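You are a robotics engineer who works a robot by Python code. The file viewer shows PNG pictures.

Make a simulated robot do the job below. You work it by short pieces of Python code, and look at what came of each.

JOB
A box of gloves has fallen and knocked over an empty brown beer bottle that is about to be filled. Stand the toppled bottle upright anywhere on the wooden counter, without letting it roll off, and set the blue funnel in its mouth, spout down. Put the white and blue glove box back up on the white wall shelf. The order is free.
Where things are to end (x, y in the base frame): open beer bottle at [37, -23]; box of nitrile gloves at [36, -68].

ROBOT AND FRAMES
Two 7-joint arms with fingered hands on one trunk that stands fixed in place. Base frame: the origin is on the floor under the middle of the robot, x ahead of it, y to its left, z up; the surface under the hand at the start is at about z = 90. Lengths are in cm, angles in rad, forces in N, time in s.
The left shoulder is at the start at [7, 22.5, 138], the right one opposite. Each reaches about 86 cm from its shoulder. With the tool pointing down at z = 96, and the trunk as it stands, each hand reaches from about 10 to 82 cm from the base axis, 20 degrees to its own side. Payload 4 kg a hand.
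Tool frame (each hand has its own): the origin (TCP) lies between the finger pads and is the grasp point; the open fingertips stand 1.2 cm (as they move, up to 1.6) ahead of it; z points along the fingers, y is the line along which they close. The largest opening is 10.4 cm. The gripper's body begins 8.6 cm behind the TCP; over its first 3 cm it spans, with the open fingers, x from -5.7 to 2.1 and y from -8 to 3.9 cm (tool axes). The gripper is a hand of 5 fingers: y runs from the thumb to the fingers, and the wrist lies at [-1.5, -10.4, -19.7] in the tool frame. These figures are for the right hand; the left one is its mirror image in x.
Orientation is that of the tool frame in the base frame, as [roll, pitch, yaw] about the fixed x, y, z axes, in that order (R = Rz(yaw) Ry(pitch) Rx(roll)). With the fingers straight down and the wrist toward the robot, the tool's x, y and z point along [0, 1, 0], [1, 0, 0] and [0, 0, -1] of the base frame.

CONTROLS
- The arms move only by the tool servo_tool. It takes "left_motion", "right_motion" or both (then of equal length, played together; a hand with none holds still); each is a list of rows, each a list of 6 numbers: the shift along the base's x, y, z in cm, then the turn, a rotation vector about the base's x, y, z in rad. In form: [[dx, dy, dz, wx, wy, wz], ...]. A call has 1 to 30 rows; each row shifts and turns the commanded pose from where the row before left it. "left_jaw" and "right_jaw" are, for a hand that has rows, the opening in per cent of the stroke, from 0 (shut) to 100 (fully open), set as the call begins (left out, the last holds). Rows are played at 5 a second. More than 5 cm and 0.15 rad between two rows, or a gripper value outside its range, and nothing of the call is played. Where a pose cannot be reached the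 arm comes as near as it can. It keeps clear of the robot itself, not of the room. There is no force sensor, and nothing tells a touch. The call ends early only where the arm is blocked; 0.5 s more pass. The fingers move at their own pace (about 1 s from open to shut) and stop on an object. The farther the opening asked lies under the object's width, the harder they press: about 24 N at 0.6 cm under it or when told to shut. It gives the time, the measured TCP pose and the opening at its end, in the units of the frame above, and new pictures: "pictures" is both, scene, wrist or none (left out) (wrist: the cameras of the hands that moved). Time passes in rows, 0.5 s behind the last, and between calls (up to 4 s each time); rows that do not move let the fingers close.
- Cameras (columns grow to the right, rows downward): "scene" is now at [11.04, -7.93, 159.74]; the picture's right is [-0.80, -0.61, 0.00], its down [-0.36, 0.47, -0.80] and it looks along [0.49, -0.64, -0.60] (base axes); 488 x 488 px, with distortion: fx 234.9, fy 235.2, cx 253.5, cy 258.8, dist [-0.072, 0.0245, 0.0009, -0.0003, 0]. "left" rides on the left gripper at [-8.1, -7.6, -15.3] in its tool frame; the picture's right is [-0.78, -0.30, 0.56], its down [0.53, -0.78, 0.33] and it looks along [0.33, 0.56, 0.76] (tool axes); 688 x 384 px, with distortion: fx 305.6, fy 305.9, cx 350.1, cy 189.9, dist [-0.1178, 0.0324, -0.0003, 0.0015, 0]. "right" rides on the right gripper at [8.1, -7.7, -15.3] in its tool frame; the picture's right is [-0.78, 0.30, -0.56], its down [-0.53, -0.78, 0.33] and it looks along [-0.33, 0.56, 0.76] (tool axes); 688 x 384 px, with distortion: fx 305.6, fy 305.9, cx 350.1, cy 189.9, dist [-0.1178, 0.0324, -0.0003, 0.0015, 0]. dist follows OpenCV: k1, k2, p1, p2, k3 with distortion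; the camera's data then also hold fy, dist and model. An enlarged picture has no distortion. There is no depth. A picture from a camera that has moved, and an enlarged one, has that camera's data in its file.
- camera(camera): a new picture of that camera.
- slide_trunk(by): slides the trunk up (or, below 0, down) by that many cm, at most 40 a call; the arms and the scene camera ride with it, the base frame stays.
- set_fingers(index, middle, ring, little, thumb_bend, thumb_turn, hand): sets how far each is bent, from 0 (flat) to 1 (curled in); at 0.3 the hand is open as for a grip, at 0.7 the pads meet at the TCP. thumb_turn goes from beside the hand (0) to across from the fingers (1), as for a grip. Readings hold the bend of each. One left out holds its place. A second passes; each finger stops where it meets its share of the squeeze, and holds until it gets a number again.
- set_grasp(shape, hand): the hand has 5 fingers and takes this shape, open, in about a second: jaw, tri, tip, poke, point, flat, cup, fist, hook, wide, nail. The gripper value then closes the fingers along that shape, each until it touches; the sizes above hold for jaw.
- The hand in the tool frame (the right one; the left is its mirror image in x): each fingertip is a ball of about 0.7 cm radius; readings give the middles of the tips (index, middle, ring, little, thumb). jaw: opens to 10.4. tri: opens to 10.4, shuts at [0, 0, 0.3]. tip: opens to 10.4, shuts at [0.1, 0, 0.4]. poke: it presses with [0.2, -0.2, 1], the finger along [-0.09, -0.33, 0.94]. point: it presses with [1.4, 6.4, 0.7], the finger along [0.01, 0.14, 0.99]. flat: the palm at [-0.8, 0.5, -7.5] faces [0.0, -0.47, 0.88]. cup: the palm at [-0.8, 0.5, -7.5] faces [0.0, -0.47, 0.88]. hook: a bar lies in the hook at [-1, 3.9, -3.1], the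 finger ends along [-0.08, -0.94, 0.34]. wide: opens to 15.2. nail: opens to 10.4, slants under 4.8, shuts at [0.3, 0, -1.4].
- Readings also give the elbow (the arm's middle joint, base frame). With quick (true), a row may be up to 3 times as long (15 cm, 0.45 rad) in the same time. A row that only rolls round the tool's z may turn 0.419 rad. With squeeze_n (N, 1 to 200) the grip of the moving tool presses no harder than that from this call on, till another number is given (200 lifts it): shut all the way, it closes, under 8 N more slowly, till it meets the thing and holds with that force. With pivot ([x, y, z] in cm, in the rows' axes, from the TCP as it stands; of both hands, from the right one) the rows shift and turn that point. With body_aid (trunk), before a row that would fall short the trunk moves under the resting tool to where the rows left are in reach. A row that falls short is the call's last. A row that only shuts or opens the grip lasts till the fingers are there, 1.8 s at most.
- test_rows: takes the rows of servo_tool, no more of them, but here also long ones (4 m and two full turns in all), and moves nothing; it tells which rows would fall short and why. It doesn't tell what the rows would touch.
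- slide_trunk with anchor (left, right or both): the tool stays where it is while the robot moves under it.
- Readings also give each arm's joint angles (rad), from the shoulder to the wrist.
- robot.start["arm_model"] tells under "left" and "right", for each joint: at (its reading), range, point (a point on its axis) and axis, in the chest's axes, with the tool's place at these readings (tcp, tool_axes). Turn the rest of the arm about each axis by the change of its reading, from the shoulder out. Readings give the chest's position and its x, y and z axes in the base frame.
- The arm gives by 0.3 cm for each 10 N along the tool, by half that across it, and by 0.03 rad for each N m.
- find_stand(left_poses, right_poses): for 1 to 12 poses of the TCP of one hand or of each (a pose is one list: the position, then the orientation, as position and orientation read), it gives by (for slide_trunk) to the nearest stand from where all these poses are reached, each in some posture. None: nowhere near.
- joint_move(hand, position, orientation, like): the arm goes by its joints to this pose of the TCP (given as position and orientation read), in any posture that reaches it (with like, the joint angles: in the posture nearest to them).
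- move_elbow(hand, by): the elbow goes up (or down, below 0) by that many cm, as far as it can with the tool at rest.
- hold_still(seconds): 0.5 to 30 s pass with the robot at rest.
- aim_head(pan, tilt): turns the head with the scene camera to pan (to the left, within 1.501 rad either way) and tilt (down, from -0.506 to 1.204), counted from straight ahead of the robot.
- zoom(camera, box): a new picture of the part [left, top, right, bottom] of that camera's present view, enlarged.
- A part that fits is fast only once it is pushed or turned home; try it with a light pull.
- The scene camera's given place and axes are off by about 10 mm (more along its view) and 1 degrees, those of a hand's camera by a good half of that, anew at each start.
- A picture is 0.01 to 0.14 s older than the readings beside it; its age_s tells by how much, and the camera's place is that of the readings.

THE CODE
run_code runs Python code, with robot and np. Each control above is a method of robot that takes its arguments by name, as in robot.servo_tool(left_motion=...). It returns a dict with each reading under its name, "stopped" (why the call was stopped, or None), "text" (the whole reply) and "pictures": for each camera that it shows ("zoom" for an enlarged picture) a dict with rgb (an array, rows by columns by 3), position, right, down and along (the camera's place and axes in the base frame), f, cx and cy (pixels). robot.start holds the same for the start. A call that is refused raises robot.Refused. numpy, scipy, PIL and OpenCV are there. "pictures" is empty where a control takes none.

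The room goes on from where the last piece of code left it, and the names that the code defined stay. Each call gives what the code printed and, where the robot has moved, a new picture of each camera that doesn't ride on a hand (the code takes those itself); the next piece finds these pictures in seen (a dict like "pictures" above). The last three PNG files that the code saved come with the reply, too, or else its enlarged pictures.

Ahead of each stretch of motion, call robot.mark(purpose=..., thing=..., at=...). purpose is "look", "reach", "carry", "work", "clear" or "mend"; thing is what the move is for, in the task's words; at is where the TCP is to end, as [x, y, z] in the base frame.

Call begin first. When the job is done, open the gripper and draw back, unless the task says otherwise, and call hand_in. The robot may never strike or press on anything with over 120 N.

Request:
begin()

```text
The code runs in /workdir/runs/start0.
time_s: 0.0
left_position: [44.11, -0.73, 162.14]
left_orientation: [3.141, 0.003, 1.57]
left_finger_gap: 10.36
left_shape: jaw
left_bend: [0.3, 0.3, 0.3, 0.3, 0.3, 0.97]
left_fingertips: [[-0.59, 5.83, 0.29], [1.06, 5.92, 0.39], [2.81, 5.99, 0.01], [4.3, 5.71, -1.92], [0.03, -5.86, 0.19]]
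left_joint angles: [2.473, 0.15, -1.36, 1.166, 1.716, -1.895, 1.068]
left_elbow: [27.3, 25.72, 163.77]
right_position: [28.54, -39.02, 169.07]
right_orientation: [-3.141, 0.001, 1.572]
right_finger_gap: 10.34
right_shape: jaw
right_bend: [0.3, 0.3, 0.3, 0.3, 0.3, 0.97]
right_fingertips: [[0.7, 5.8, 0.23], [-1.04, 5.95, 0.44], [-2.76, 5.88, -0.01], [-4.34, 5.73, -1.88], [-0.02, -5.94, 0.22]]
right_joint angles: [0.3, 2.424, 0.564, 1.201, 2.313, -1.873, 0.145]
right_elbow: [1.19, -43.64, 163.09]
trunk travel left (down, up): [-87.5, 6.5]
chest position: [0.11, -0.05, 137.91]
chest axes: [[1.0, 0.0, -0.0001], [0.0, 1.0, 0.0002], [0.0001, -0.0002, 1.0]]
head pan, tilt: [-0.922, 0.639]
at 0 s; pictures: scene
```

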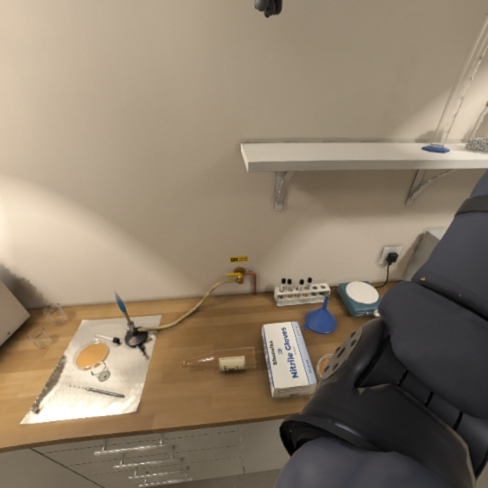

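```python
import json
from PIL import Image
print(robot.start.keys())
print(robot.start['text'])
print(robot.start['arm_model'])
p=robot.start['pictures']['scene']
print({k:v for k,v in p.items() if k!='rgb'})
def save(p,name,scale=1):
    im=Image.fromarray(p['rgb'])
    if scale!=1: im=im.resize((int(im.width*scale),int(im.height*scale)),Image.LANCZOS)
    im.save(name)
z=robot.zoom(camera='scene',box=[170,260,390,420])
print(z['text'])
Z0=z['pictures']['zoom']
save(Z0,'z0.png')
L0=robot.camera(camera='left')['pictures']['left']; save(L0,'l0.png')
R0=robot.camera(camera='right')['pictures']['right']; save(R0,'r0.png')
for q in (Z0,L0,R0): print({k:v for k,v in q.items() if k!='rgb'}, q['rgb'].shape)
```

```text
dict_keys(['stopped', 'text', 'time_s', 'left_position', 'left_orientation', 'left_finger_gap', 'left_shape', 'left_bend', 'left_fingertips', 'left_joint angles', 'left_elbow', 'right_position', 'right_orientation', 'right_finger_gap', 'right_shape', 'right_bend', 'right_fingertips', 'right_joint angles', 'right_elbow', 'trunk travel left (down, up)', 'chest position', 'chest axes', 'head pan, tilt', 'pictures', 'arm_model'])
time_s: 0.0
left_position: [44.11, -0.73, 162.14]
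left_orientation: [3.141, 0.003, 1.57]
left_finger_gap: 10.36
left_shape: jaw
left_bend: [0.3, 0.3, 0.3, 0.3, 0.3, 0.97]
left_fingertips: [[-0.59, 5.83, 0.29], [1.06, 5.92, 0.39], [2.81, 5.99, 0.01], [4.3, 5.71, -1.92], [0.03, -5.86, 0.19]]
left_joint angles: [2.473, 0.15, -1.36, 1.166, 1.716, -1.895, 1.068]
left_elbow: [27.3, 25.72, 163.77]
right_position: [28.54, -39.02, 169.07]
right_orientation: [-3.141, 0.001, 1.572]
right_finger_gap: 10.34
right_shape: jaw
right_bend: [0.3, 0.3, 0.3, 0.3, 0.3, 0.97]
right_fingertips: [[0.7, 5.8, 0.23], [-1.04, 5.95, 0.44], [-2.76, 5.88, -0.01], [-4.34, 5.73, -1.88], [-0.02, -5.94, 0.22]]
right_joint angles: [0.3, 2.424, 0.564, 1.201, 2.313, -1.873, 0.145]
right_elbow: [1.19, -43.64, 163.09]
trunk travel left (down, up): [-87.5, 6.5]
chest position: [0.11, -0.05, 137.91]
chest axes: [[1.0, 0.0, -0.0001], [0.0, 1.0, 0.0002], [0.0001, -0.0002, 1.0]]
head pan, tilt: [-0.922, 0.639]
{'left': {'at': [2.47348, 0.1501, -1.35874, 1.16501, 1.71496, -1.8963, 1.06727], 'range': [[-1.15192, 2.96706], [-0.40143, 2.56563], [-2.56563, 2.56563], [0.03491, 2.51327], [-2.86234, 2.86234], [-2.00713, 2.00713], [-3.00197, 3.00197]], 'point': [[6.98, 15.52, 0.01], [6.98, 22.52, 0.0], [13.05, 24.0, 7.69], [27.04, 25.53, 26.11], [29.95, 18.34, 32.62], [33.6, 0.87, 43.83], [36.91, 0.87, 39.43]], 'axis': [[0.0, -1.0, 0.0002], [-0.785, 0.0001, 0.6194], [-0.6125, -0.1497, -0.7762], [0.787, -0.2081, -0.5808], [-0.1732, 0.829, -0.5318], [-0.6991, -0.4838, -0.5265], [-0.6019, 0.0007, 0.7986]], 'slides': [False, False, False, False, False, False, False], 'tcp': [44.05, -0.65, 24.1], 'tool_axes': [[-0.0008, 1.0, -0.0015], [1.0, 0.0008, 0.0001], [0.0001, -0.0015, -1.0]]}, 'right': {'at': [0.2995, 2.42426, 0.56339, 1.20026, 2.31308, -1.87221, 0.14469], 'range': [[-1.15192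, 2.96706], [-0.40143, 2.56563], [-2.56563, 2.56563], [0.03491, 2.51327], [-2.86234, 2.86234], [-2.00713, 2.00713], [-3.00197, 3.00197]], 'point': [[6.98, -15.48, 0.01], [6.98, -22.48, 0.01], [4.78, -28.99, 7.14], [1.05, -43.36, 24.95], [5.84, -43.52, 33.86], [17.98, -40.62, 50.85], [21.29, -40.62, 46.46]], 'axis': [[0.0, -1.0, 0.0002], [-0.9555, 0.0, -0.2951], [-0.2224, -0.6572, 0.7201], [-0.6743, 0.6372, 0.3732], [0.5758, 0.1373, 0.806], [0.1152, -0.9896, 0.0863], [0.602, 0.0005, -0.7985]], 'slides': [False, False, False, False, False, False, False], 'tcp': [28.43, -39.11, 31.13], 'tool_axes': [[0.0, 1.0, 0.0006], [1.0, 0.0, 0.0003], [0.0003, 0.0006, -1.0]]}}
{'position': array([ 11.04,  -7.93, 159.74]), 'right': array([-0.7961, -0.6052,  0.    ]), 'down': array([-0.3606,  0.4743, -0.8031]), 'along': array([ 0.486 , -0.6394, -0.5958]), 'f': 234.9, 'cx': 253.5, 'cy': 258.8, 'fy': 235.2, 'dist': array([-0.072 ,  0.0245,  0.0009, -0.0003,  0.    ]), 'model': 'radial', 'age_s': 0.025}
2.13 times; it has an f, cx and cy of its own
{'position': array([ 11.04,  -7.93, 159.74]), 'right': array([-0.7961, -0.6052,  0.    ]), 'down': array([-0.3606,  0.4743, -0.8031]), 'along': array([ 0.486 , -0.6394, -0.5958]), 'f': 500.2, 'cx': 183.9, 'cy': 63.6, 'age_s': 0.025} (488, 488, 3)
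{'position': array([ 36.34,  -8.6 , 177.42]), 'right': array([-0.2958, -0.777 , -0.5556]), 'down': array([-0.7768,  0.5342, -0.3335]), 'along': array([ 0.5559,  0.3329, -0.7616]), 'f': 305.6, 'cx': 350.1, 'cy': 189.9, 'fy': 305.9, 'dist': array([-0.1178,  0.0324, -0.0003,  0.0015,  0.    ]), 'model': 'radial', 'age_s': 0.046} (384, 688, 3)
{'position': array([ 20.84, -31.11, 184.35]), 'right': array([ 0.2948, -0.7775,  0.5555]), 'down': array([-0.7767, -0.5336, -0.3346]), 'along': array([ 0.5566, -0.3328, -0.7611]), 'f': 305.6, 'cx': 350.1, 'cy': 189.9, 'fy': 305.9, 'dist': array([-0.1178,  0.0324, -0.0003,  0.0015,  0.    ]), 'model': 'radial', 'age_s': 0.037} (384, 688, 3)
at 0 s; pictures: z0.png, l0.png, r0.png
```

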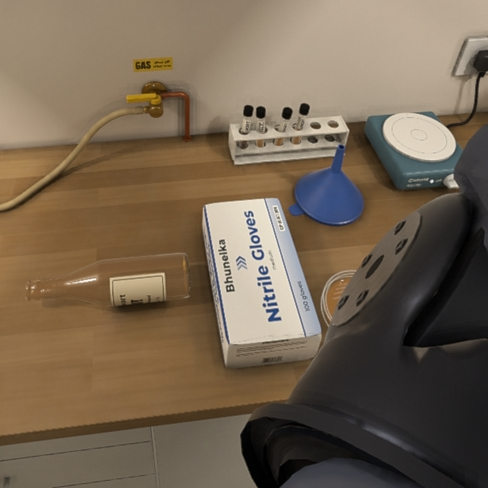

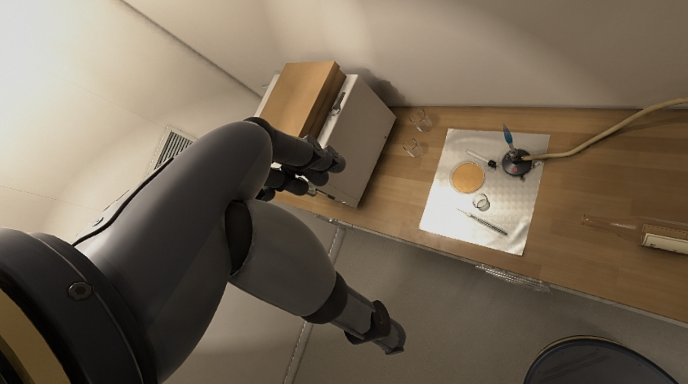

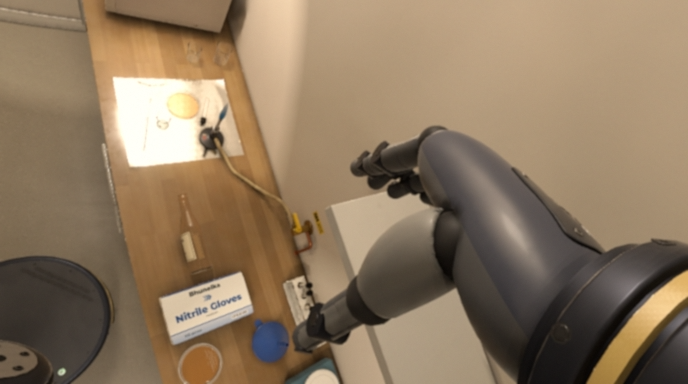

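```python
import cv2
S0=robot.start['pictures']['scene']
def ray(p,u,v):
    fx=p['f']; fy=p.get('fy',fx)
    if 'dist' in p and p['dist'] is not None:
        K=np.array([[fx,0,p['cx']],[0,fy,p['cy']],[0,0,1.]])
        x,y=cv2.undistortPointsIter(np.array([[[u,v]]],float),K,np.array(p['dist'],float),None,None,(3,50,1e-9)).ravel()
    else:
        x=(u-p['cx'])/fx; y=(v-p['cy'])/fy
    d=np.array(p['along'])+x*np.array(p['right'])+y*np.array(p['down'])
    return np.array(p['position'],float), d/np.linalg.norm(d)
def onz(p,u,v,z):
    o,d=ray(p,u,v); return o+d*(z-o[2])/d[2]
def proj(p,X):
    X=np.atleast_2d(np.array(X,float))-p['position']
    c=np.c_[X@p['right'],X@p['down'],X@p['along']]
    fx=p['f']; fy=p.get('fy',fx)
    x=c[:,0]/c[:,2]; y=c[:,1]/c[:,2]
    if 'dist' in p:
        k1,k2,p1,p2,k3=p['dist']; r2=x*x+y*y
        s=1+k1*r2+k2*r2**2+k3*r2**3
        x,y=x*s+2*p1*x*y+p2*(r2+2*x*x), y*s+p1*(r2+2*y*y)+2*p2*x*y
    return np.c_[fx*x+p['cx'],fy*y+p['cy']].squeeze()
def tri(*obs):
    A=np.zeros((3,3));b=np.zeros(3);rs=[]
    for p,u,v in obs:
        o,d=ray(p,u,v);M=np.eye(3)-np.outer(d,d);A+=M;b+=M@o;rs.append((o,M))
    X=np.linalg.solve(A,b)
    return X.round(2),[round(float(np.linalg.norm(M@(X-o))),2) for o,M in rs]
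np.set_printoptions(precision=3,suppress=True)
def zoom(cam,box,name=None,scale=1):
    p=robot.zoom(camera=cam,box=box)['pictures']['zoom']
    if name: save(p,name,scale)
    return p
Zs1=zoom('scene',[250,290,360,400],'a.png',2)
Zr1=zoom('right',[150,254,310,384],'b.png',1.5)
Zs2=zoom('scene',[175,315,270,410],'c.png',2)
print(Zr1['rgb'].shape)
for uv in [(0,452),(280,419),(50,307),(270,292)]: print(onz(S0,*uv,90))
```

```text
(382, 688, 3)
[69.414 16.489 90.   ]
[ 19.504 -30.642  90.   ]
[113.727  -7.068  90.   ]
[ 48.304 -68.39   90.   ]
at 0 s; pictures: a.png, b.png, c.png
```

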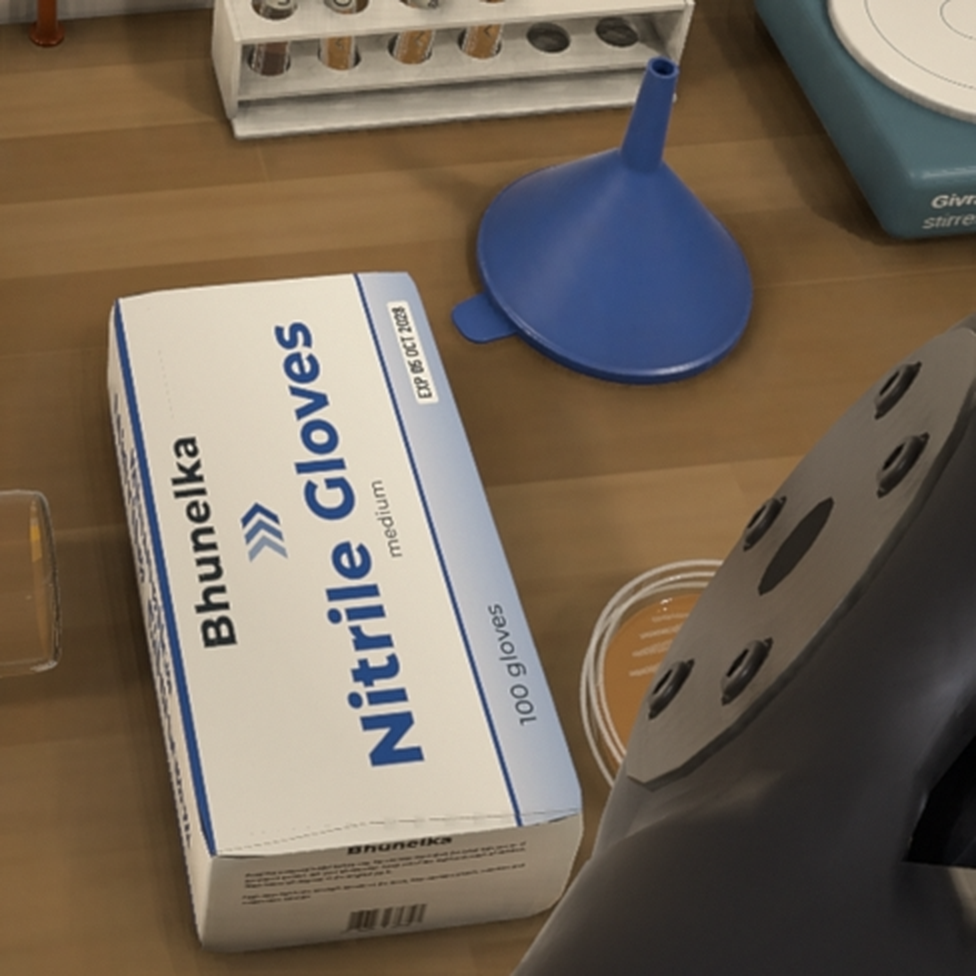

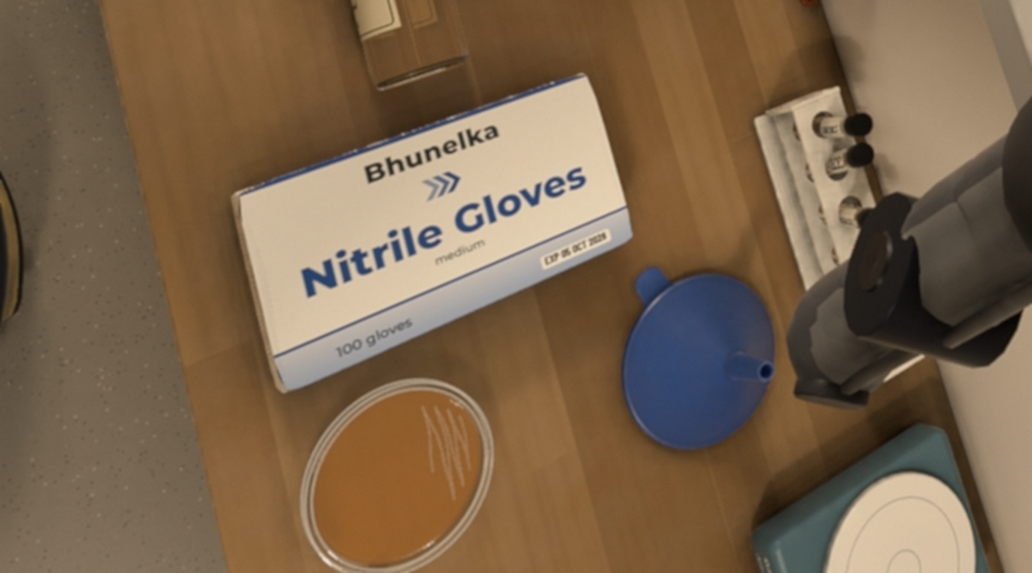

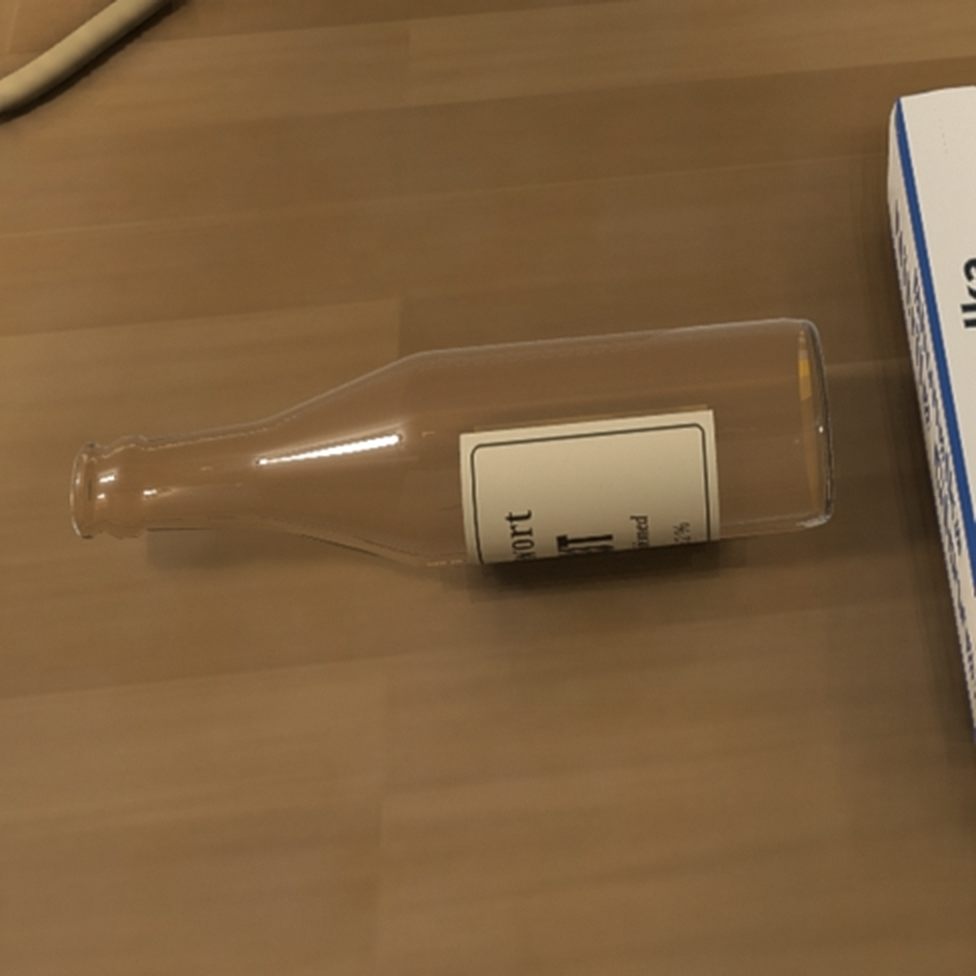

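```python
def o2(p,u,v,s): return (p,(u+.5)/s-.5,(v+.5)/s-.5)
pairs={'boxTL_far':((118,298),(584,74)),'box far stripe':((356,275),(627,208)),'box near left':((217,855),(240,195)),'box near stripe':((520,825),(274,357)),
 'box farR':((408,272),(633,237)),'box nearR':((582,812),(287,390)),
 'spout':((663,66),(765,371)),'tab':((456,318),(647,268)),'N':((372,762),(302,269)),}
for k,(a,b) in pairs.items(): print(k,tri(o2(Zs1,*a,2),o2(Zr1,*b,1.5)))
Zs3=zoom('scene',[230,10,488,268],'a.png',2)
Zr2=zoom('right',[130,180,270,300],'b.png',1.5)
Zl1=zoom('left',[568,180,688,280],'c.png',1.5)
print(Zr2['rgb'].shape,Zl1['rgb'].shape)
```

```text
boxTL_far (array([ 38.73, -47.34,  98.09]), [1.41, 1.41])
box far stripe (array([ 32.36, -54.32,  97.27]), [1.36, 1.36])
box near left (array([ 24.61, -32.94,  97.89]), [1.14, 1.14])
box near stripe (array([ 17.88, -39.25,  97.78]), [1.13, 1.13])
box farR (array([ 30.82, -55.53,  97.44]), [1.39, 1.39])
box nearR (array([ 16.6 , -40.82,  97.62]), [1.16, 1.16])
spout (array([ 26.02, -65.65, 103.36]), [1.43, 1.43])
tab (array([ 29.96, -59.06,  91.7 ]), [1.53, 1.53])
N (array([ 22.31, -38.04,  98.07]), [1.15, 1.15])
(382, 688, 3) (382, 688, 3)
at 0 s; pictures: a.png, b.png, c.png
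```

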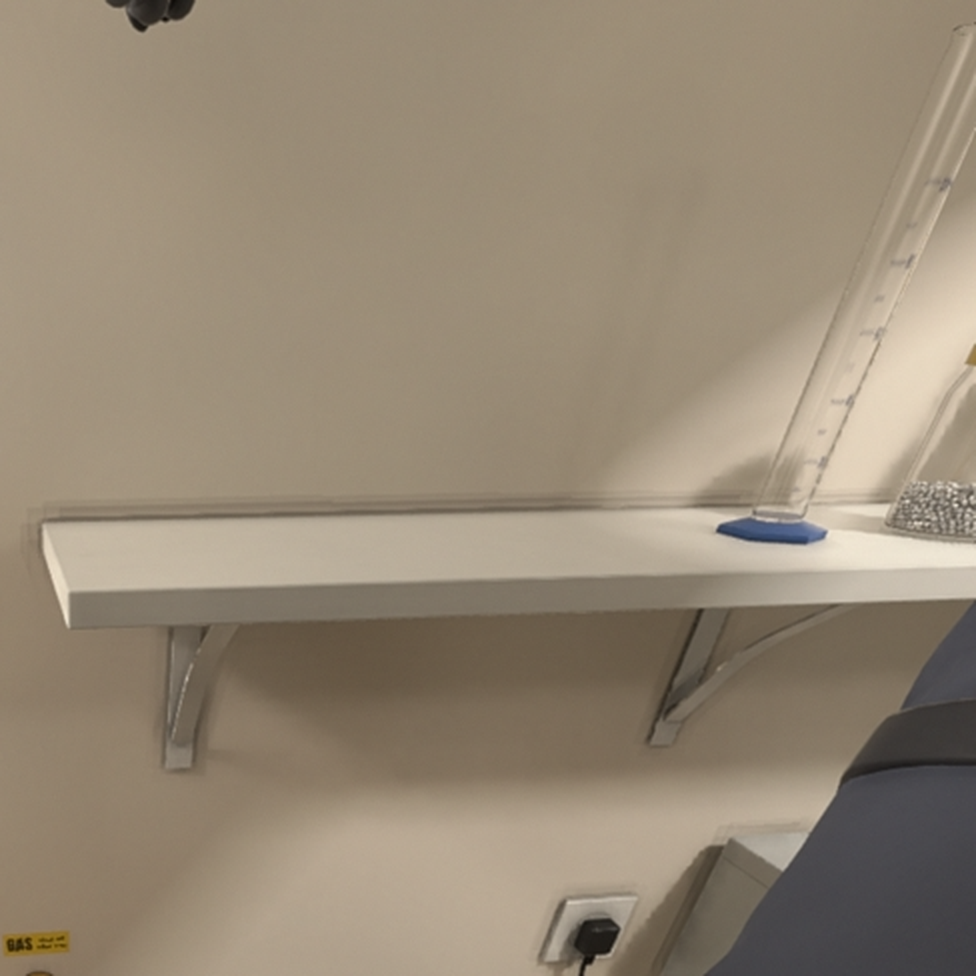

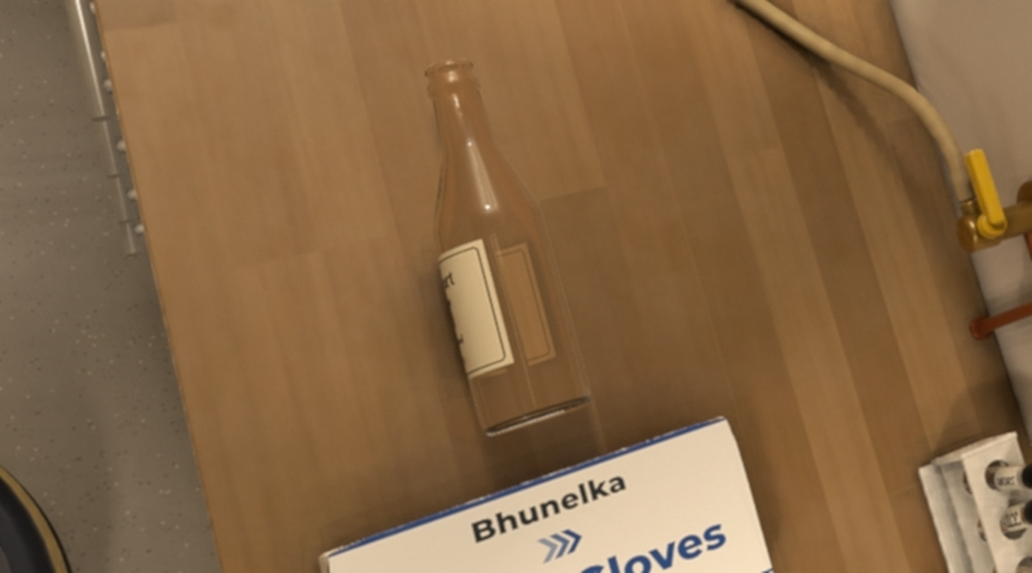

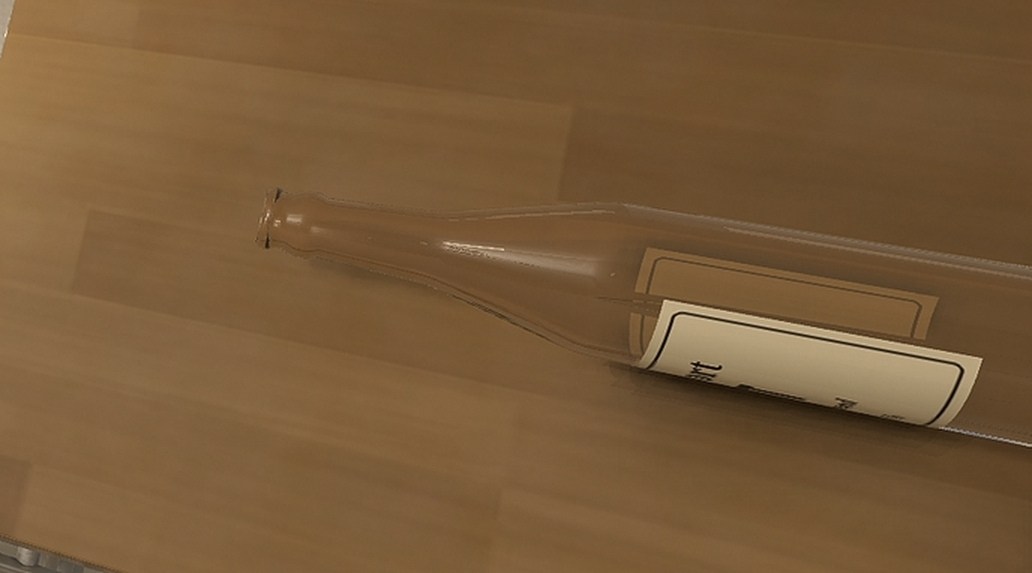

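```python
from scipy.spatial.transform import Rotation as Rot
def tiles(cam,box,w):
    x0,y0,x1,y1=box
    h=w if cam=='scene' else int(w*384/688)
    out=[]
    nx=int(np.ceil((x1-x0-w)/(w*0.85)))+1; ny=int(np.ceil((y1-y0-h)/(h*0.85)))+1
    for y in np.linspace(y0,y1-h,max(ny,1)):
        for x in np.linspace(x0,x1-w,max(nx,1)):
            out.append(zoom(cam,[int(x),int(y),int(x)+w,int(y)+h]))
    return out
TS0=tiles('scene',[0,240,420,470],122)
TR0=tiles('right',[70,0,420,384],172)
TL0=tiles('left',[380,80,688,340],172)
print(len(TS0),len(TR0),len(TL0))
def ortho(T,xr,yr,z,res=0.1,fix=None):
    xs=np.arange(xr[1],xr[0],-res); ys=np.arange(yr[1],yr[0],-res)
    X,Y=np.meshgrid(xs,ys,indexing='ij')
    P=np.c_[X.ravel(),Y.ravel(),np.full(X.size,z)]
    out=np.zeros(X.shape+(3,),np.float32); best=np.zeros(X.shape)
    for p in T:
        q=fix(p) if fix else p
        uv=proj(q,P).reshape(X.shape+(2,)).astype(np.float32)
        H,W=p['rgb'].shape[:2]
        m=np.minimum(np.minimum(uv[...,0]-2,W-3-uv[...,0]),np.minimum(uv[...,1]-2,H-3-uv[...,1]))
        m[((P-q['position'])@q['along']).reshape(X.shape)<0]=-1
        im=cv2.remap(p['rgb'],uv[...,0],uv[...,1],cv2.INTER_LINEAR).astype(np.float32)
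        wgt=np.clip(m,0,40)
        out+=im*wgt[...,None]; best+=wgt
    return (out/np.maximum(best,1e-6)[...,None]).astype(np.uint8)
OS=ortho(TS0,(0,110),(-90,20),90);OR=ortho(TR0,(0,110),(-90,20),90);OL=ortho(TL0,(0,110),(-90,20),90)
Image.fromarray(OS).save('a.png');Image.fromarray(OR).save('b.png');Image.fromarray(OL).save('c.png')
```

```text
12 15 8
at 0 s; pictures: a.png, b.png, c.png
```

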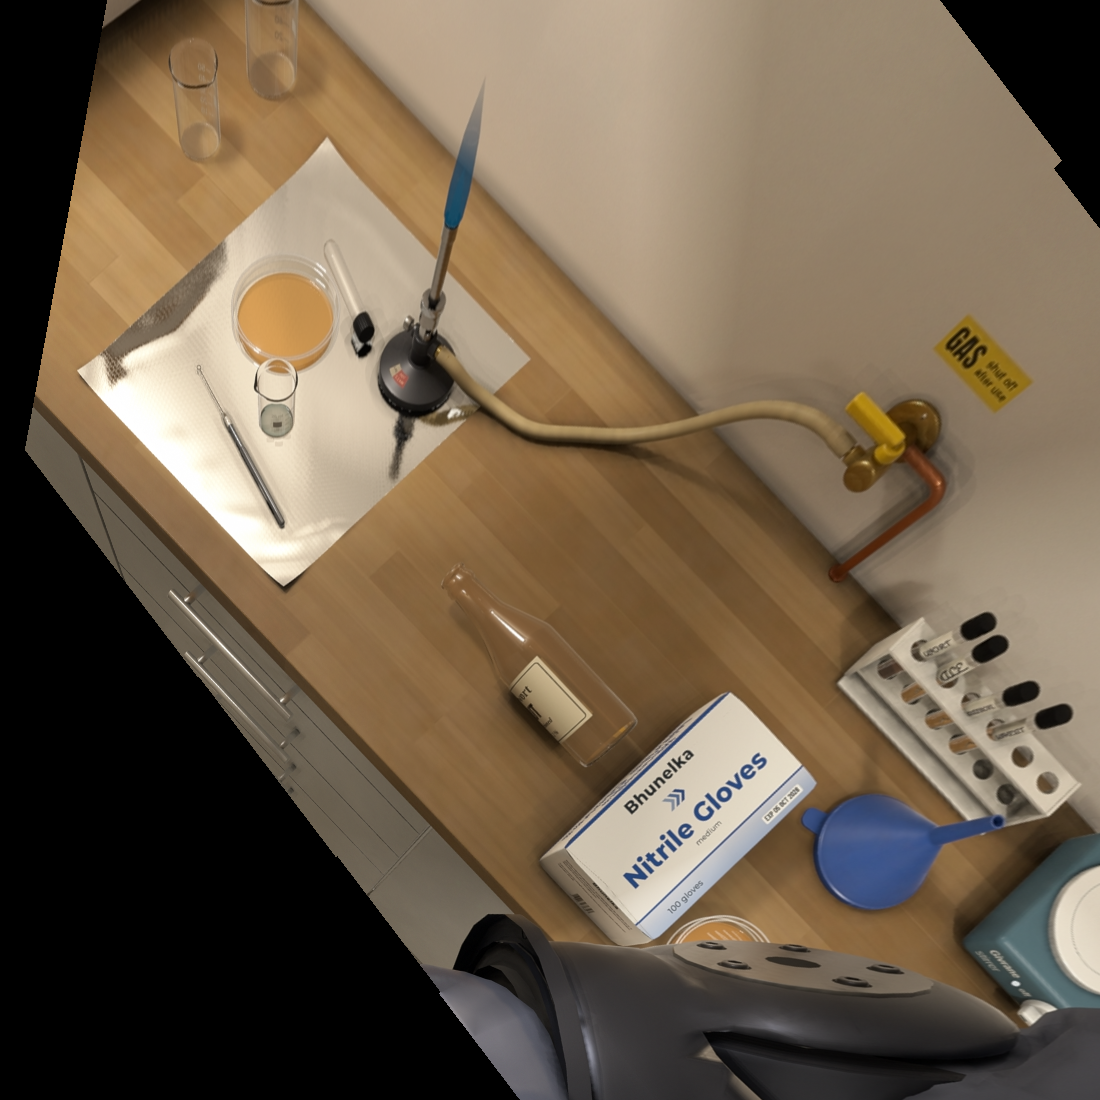

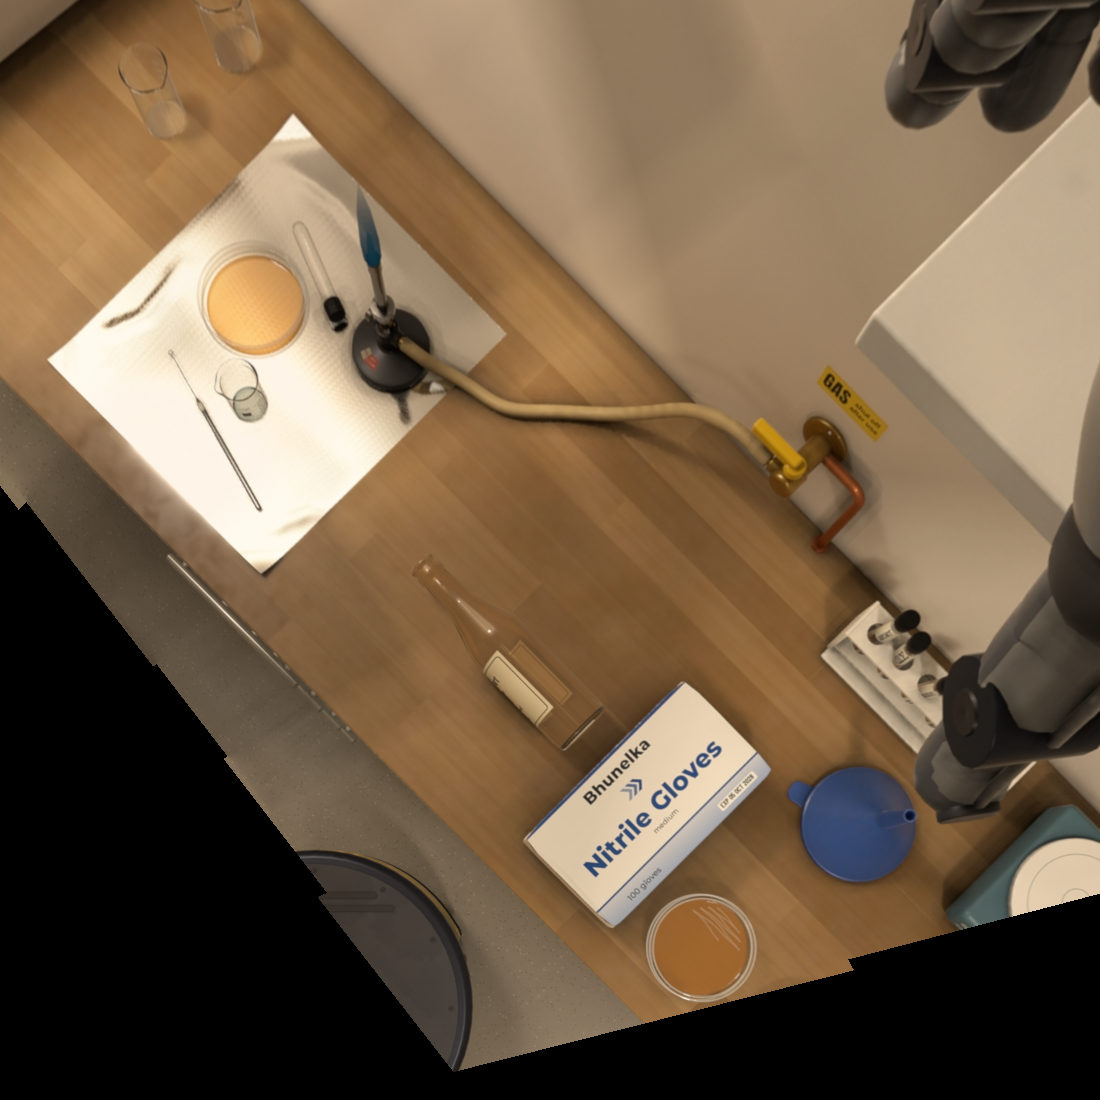

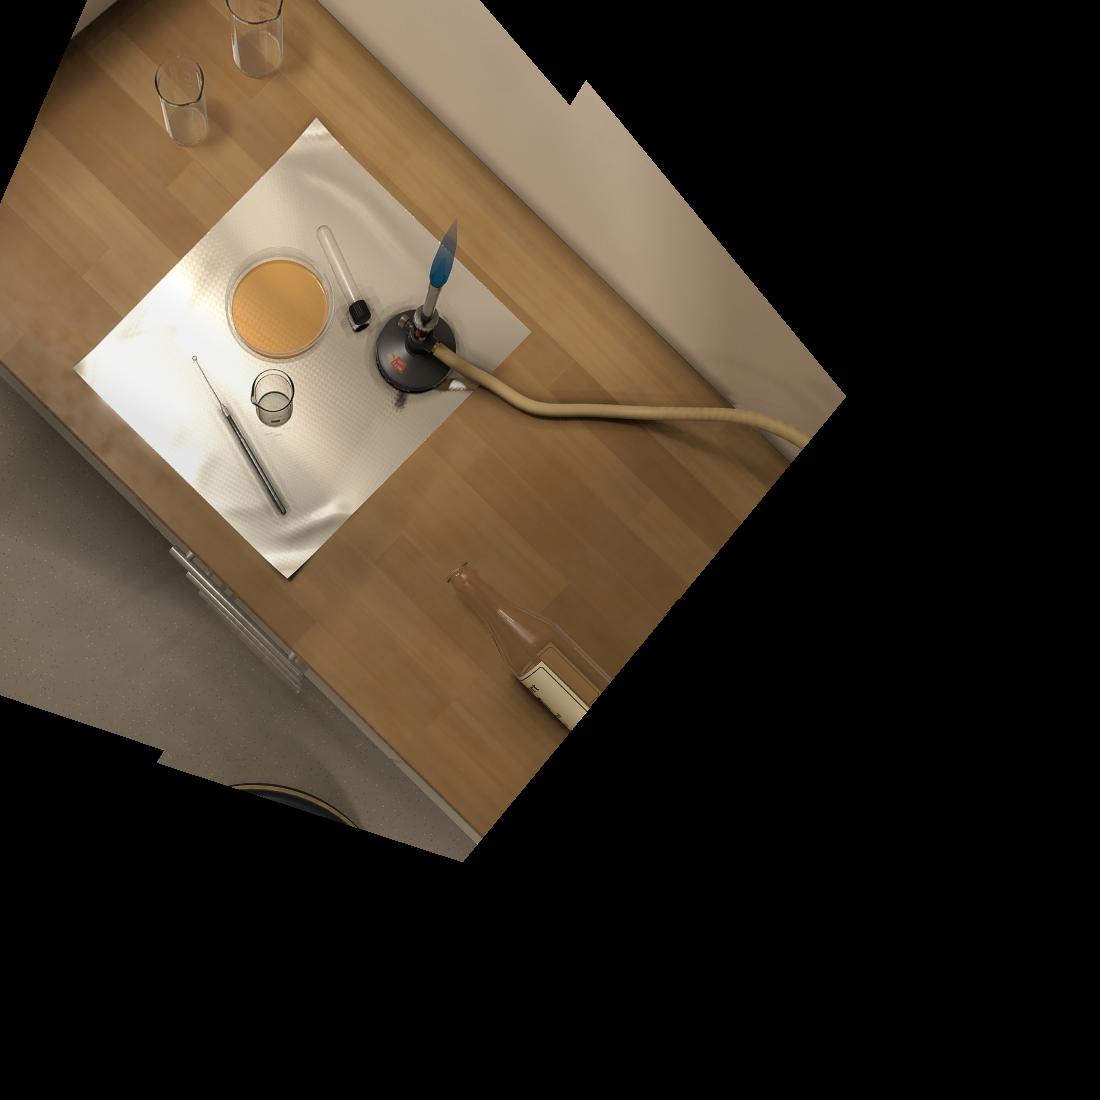

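```python
def hp(im):
    g=cv2.cvtColor(im,cv2.COLOR_RGB2GRAY).astype(np.float32)
    g=np.log(g+5)
    return cv2.GaussianBlur(g,(0,0),1.5)-cv2.GaussianBlur(g,(0,0),8)
def match(A,B,pts,r=30,s=45,thr=0.6):
    a,b=hp(A),hp(B);out=[]
    for (c,rw) in pts:
        if min(c,rw)<r+s or c>=a.shape[1]-r-s or rw>=a.shape[0]-r-s: continue
        t=a[rw-r:rw+r+1,c-r:c+r+1]; w=b[rw-r-s:rw+r+s+1,c-r-s:c+r+s+1]
        if (B[rw-r:rw+r+1,c-r:c+r+1].sum(2)==0).any(): continue
        m=cv2.matchTemplate(w,t,cv2.TM_CCOEFF_NORMED)
        j,i=np.unravel_index(m.argmax(),m.shape)
        if not(0<i<2*s and 0<j<2*s): continue
        mm=m.copy(); mm[max(0,j-6):j+7,max(0,i-6):i+7]=-1
        if m[j,i]<thr or m[j,i]-mm.max()<0.05: continue
        dx=(m[j,i-1]-m[j,i+1])/(2*(m[j,i-1]-2*m[j,i]+m[j,i+1])); dy=(m[j-1,i]-m[j+1,i])/(2*(m[j-1,i]-2*m[j,i]+m[j+1,i]))
        out.append((c,rw,c+i-s+dx,rw+j-s+dy,m[j,i],m[j,i]-mm.max()))
    return np.array(out)
grid=[(c,r) for c in range(80,1000,30) for r in range(80,1000,30)]
hsv=cv2.cvtColor(OS,cv2.COLOR_RGB2HSV)
wood=((hsv[...,0]>10)&(hsv[...,0]<24)&(hsv[...,1]>95)&(hsv[...,1]<175)&(hsv[...,2]>70))
gp=[(c,r) for c,r in grid if wood[r-30:r+31,c-30:c+31].mean()>0.985]
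m1=match(OS,OR,gp);m2=match(OS,OL,gp)
print(len(gp));print(np.c_[m1[:,:2],m1[:,2:4]-m1[:,:2],m1[:,4:]]);print(np.c_[m2[:,:2],m2[:,2:4]-m2[:,:2],m2[:,4:]])
Zs4=zoom('scene',[225,120,306,201],'a.png',2)
Zr4=zoom('right',[300,180,420,247],'b.png',1.5)
```

```text
141
[[110.    260.    -31.873 -15.41    0.828   0.29 ]
 [140.    140.    -35.668 -21.483   0.92    0.086]
 [140.    170.    -35.047 -19.874   0.941   0.23 ]
 [140.    200.    -33.96  -19.046   0.974   0.078]
 [170.    170.    -34.09  -20.407   0.793   0.338]
 [170.    200.    -33.627 -20.261   0.957   0.475]
 [170.    230.    -42.589 -29.389   0.707   0.107]
 [200.    170.    -34.152 -21.644   0.901   0.429]
 [200.    200.    -33.078 -20.765   0.972   0.53 ]
 [230.    170.    -33.423 -22.443   0.965   0.405]
 [260.     80.    -34.38  -26.264   0.906   0.302]
 [260.    110.    -33.489 -26.107   0.922   0.271]
 [260.    140.    -33.612 -24.302   0.974   0.311]
 [290.    110.    -33.901 -26.649   0.95    0.357]
 [290.    620.     31.199  34.88    0.745   0.053]
 [320.    110.    -33.821 -25.651   0.881   0.297]
 [320.    620.    -19.816 -13.742   0.766   0.345]
 [350.    110.    -32.432 -25.778   0.802   0.062]
 [350.    590.    -20.1   -16.777   0.807   0.15 ]
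 [350.    650.    -15.486 -11.596   0.739   0.086]
 [380.    560.    -20.032 -16.907   0.809   0.197]
 [380.    590.    -19.778 -17.228   0.648   0.08 ]
 [380.    650.    -18.218 -15.747   0.78    0.111]
 [380.    680.    -17.673 -16.356   0.734   0.067]
 [410.    530.    -19.759 -17.324   0.824   0.224]
 [410.    560.    -22.55  -20.039   0.608   0.219]
 [410.    680.    -16.604 -16.423   0.782   0.078]
 [410.    710.    -16.867 -16.801   0.819   0.272]
 [440.    500.    -21.865 -20.913   0.775   0.169]
 [440.    530.    -21.039 -19.914   0.896   0.091]
 [440.    560.    -31.277  -9.852   0.645   0.28 ]
 [440.    590.    -28.566 -11.704   0.615   0.13 ]
 [440.    620.      1.959  15.096   0.73    0.05 ]
 [440.    680.    -16.892 -17.128   0.827   0.129]
 [440.    710.    -16.285 -16.966   0.887   0.326]
 [440.    740.    -15.953 -17.151   0.863   0.213]
 [470.    470.    -21.924 -21.321   0.957   0.249]
 [470.    500.    -21.502 -21.49    0.924   0.163]
 [470.    530.    -20.171 -19.839   0.946   0.067]
 [470.    560.    -31.138  -9.934   0.652   0.298]
 [470.    680.    -29.278 -29.528   0.692   0.052]
 [470.    740.    -16.203 -17.771   0.845   0.099]
 [470.    770.    -14.64  -17.398   0.892   0.073]
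 [500.    470.    -21.693 -22.111   0.945   0.067]
 [500.    500.    -20.859 -21.263   0.921   0.158]
 [500.    530.    -20.51  -21.466   0.956   0.065]
 [500.    770.    -14.912 -18.055   0.908   0.11 ]
 [500.    800.    -15.248 -18.688   0.918   0.212]
 [530.    500.    -20.58  -22.471   0.894   0.153]
 [530.    530.    -19.805 -21.286   0.95    0.133]
 [530.    560.    -20.349 -21.642   0.959   0.062]
 [530.    590.    -30.988  -9.079   0.758   0.063]
 [530.    800.    -15.141 -20.048   0.913   0.271]
 [560.    350.    -22.909 -25.214   0.97    0.055]
 [560.    380.    -23.323 -25.592   0.928   0.1  ]
 [560.    500.    -21.19  -23.738   0.95    0.108]
 [560.    530.    -20.049 -22.92    0.932   0.155]
 [560.    560.    -20.108 -22.827   0.9     0.178]
 [560.    590.    -18.297 -21.024   0.859   0.355]
 [590.    380.    -22.278 -25.786   0.939   0.056]
 [590.    500.    -20.951 -25.012   0.933   0.08 ]
 [590.    530.    -18.901 -23.186   0.91    0.067]
 [590.    560.    -18.897 -23.115   0.906   0.133]
 [590.    590.    -18.924 -22.823   0.824   0.358]
 [620.    500.    -19.99  -25.093   0.955   0.125]
 [620.    530.    -18.964 -24.158   0.939   0.134]
 [620.    560.    -18.853 -24.192   0.929   0.105]
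 [620.    590.    -17.625 -23.455   0.913   0.111]
 [620.    620.    -17.516 -23.251   0.837   0.311]
 [650.    500.    -19.65  -26.353   0.968   0.086]
 [650.    530.    -19.095 -24.906   0.96    0.087]
 [650.    560.    -18.961 -24.997   0.959   0.063]
 [650.    590.    -17.797 -24.245   0.953   0.06 ]
 [650.    620.    -17.226 -23.801   0.883   0.109]
 [650.    650.    -17.254 -23.636   0.806   0.186]
 [680.    500.    -20.872 -28.037   0.979   0.084]
 [680.    560.    -17.875 -25.185   0.974   0.055]
 [680.    650.    -16.107 -23.93    0.932   0.097]
 [710.    500.    -19.86  -28.075   0.981   0.082]
 [710.    560.    -17.821 -26.225   0.98    0.071]
 [770.    890.    -21.865 -34.862   0.777   0.213]
 [800.    590.    -16.24  -27.824   0.931   0.299]
 [800.    650.    -16.377 -27.63    0.967   0.055]
 [800.    680.    -16.174 -27.819   0.956   0.06 ]
 [830.    620.    -16.215 -29.542   0.945   0.365]]
[[110.    260.     -8.304  -7.098   0.791   0.311]
 [140.    170.    -12.418 -11.623   0.891   0.165]
 [170.    170.     -9.73  -14.178   0.765   0.362]
 [170.    200.    -11.129 -13.442   0.92    0.459]
 [200.    170.    -10.603 -15.677   0.814   0.343]
 [200.    200.    -10.731 -14.824   0.96    0.474]
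 [230.    170.    -11.55  -17.02    0.95    0.382]
 [260.     80.    -11.766 -21.665   0.674   0.296]
 [260.    110.    -11.61  -21.112   0.791   0.289]
 [260.    140.    -11.993 -19.054   0.98    0.335]
 [290.    110.    -12.52  -22.188   0.935   0.308]
 [290.    620.     36.07   18.991   0.712   0.132]
 [320.    110.    -10.98  -21.449   0.834   0.186]
 [320.    620.      6.104 -10.562   0.896   0.386]
 [320.    650.      7.574 -10.792   0.893   0.231]
 [350.    590.      4.225 -14.482   0.849   0.157]
 [350.    650.      6.94  -11.92    0.809   0.117]
 [350.    680.    -20.892 -41.211   0.831   0.168]
 [380.    560.      4.54  -15.146   0.825   0.36 ]
 [380.    590.      4.963 -15.174   0.82    0.074]
 [380.    650.      8.261 -13.223   0.921   0.135]
 [380.    680.      8.734 -12.655   0.876   0.114]
 [410.    530.      4.508 -15.758   0.813   0.285]
 [410.    560.      4.956 -15.877   0.8     0.411]
 [410.    590.      4.753 -16.02    0.889   0.273]
 [410.    650.      8.325 -14.361   0.948   0.088]
 [410.    680.      9.004 -13.987   0.931   0.108]
 [410.    710.      9.785 -13.726   0.925   0.343]
 [440.    500.      2.731 -19.946   0.88    0.227]
 [440.    530.      4.115 -19.061   0.858   0.136]
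 [440.    620.     38.919  21.072   0.714   0.063]
 [440.    650.      6.924 -16.915   0.962   0.065]
 [440.    680.      8.36  -16.137   0.948   0.119]
 [440.    710.     10.235 -15.153   0.94    0.337]
 [440.    740.     10.792 -14.823   0.951   0.298]
 [470.    470.      2.354 -21.576   0.924   0.202]
 [470.    500.      3.109 -21.026   0.918   0.177]
 [470.    530.      4.723 -19.737   0.938   0.091]
 [470.    680.      8.203 -17.266   0.878   0.124]
 [470.    710.      9.463 -17.336   0.886   0.282]
 [470.    740.     11.04  -15.979   0.939   0.118]
 [470.    770.      8.756 -18.85    0.867   0.08 ]
 [500.    470.      4.041 -23.078   0.957   0.072]
 [500.    500.      3.959 -21.868   0.895   0.207]
 [500.    530.      5.065 -21.062   0.942   0.096]
 [530.    500.      5.437 -23.415   0.91    0.207]
 [530.    530.      5.699 -21.801   0.929   0.141]
 [530.    560.      5.924 -21.91    0.955   0.068]
 [560.    350.      0.745 -28.618   0.943   0.07 ]
 [560.    380.      2.527 -27.672   0.93    0.113]
 [560.    500.      6.241 -25.181   0.934   0.114]
 [560.    530.      7.112 -24.246   0.922   0.178]
 [560.    560.      6.975 -22.965   0.914   0.157]
 [560.    590.      8.95  -21.123   0.859   0.306]
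 [560.    620.    -39.073  -8.004   0.734   0.1  ]
 [590.    500.      6.103 -27.126   0.934   0.083]
 [590.    530.      8.034 -25.097   0.944   0.102]
 [590.    560.      8.995 -24.147   0.909   0.134]
 [590.    590.      8.636 -23.533   0.844   0.289]
 [620.    500.      7.066 -28.102   0.93    0.109]
 [620.    530.      8.34  -27.243   0.942   0.135]
 [620.    560.      9.47  -26.481   0.938   0.087]
 [620.    590.      9.906 -26.038   0.916   0.125]
 [650.    500.      7.739 -29.829   0.944   0.08 ]
 [650.    530.      8.958 -27.881   0.936   0.098]
 [650.    560.      9.027 -28.084   0.94    0.099]
 [680.    500.      8.557 -30.742   0.956   0.06 ]]
at 0 s; pictures: a.png, b.png
```

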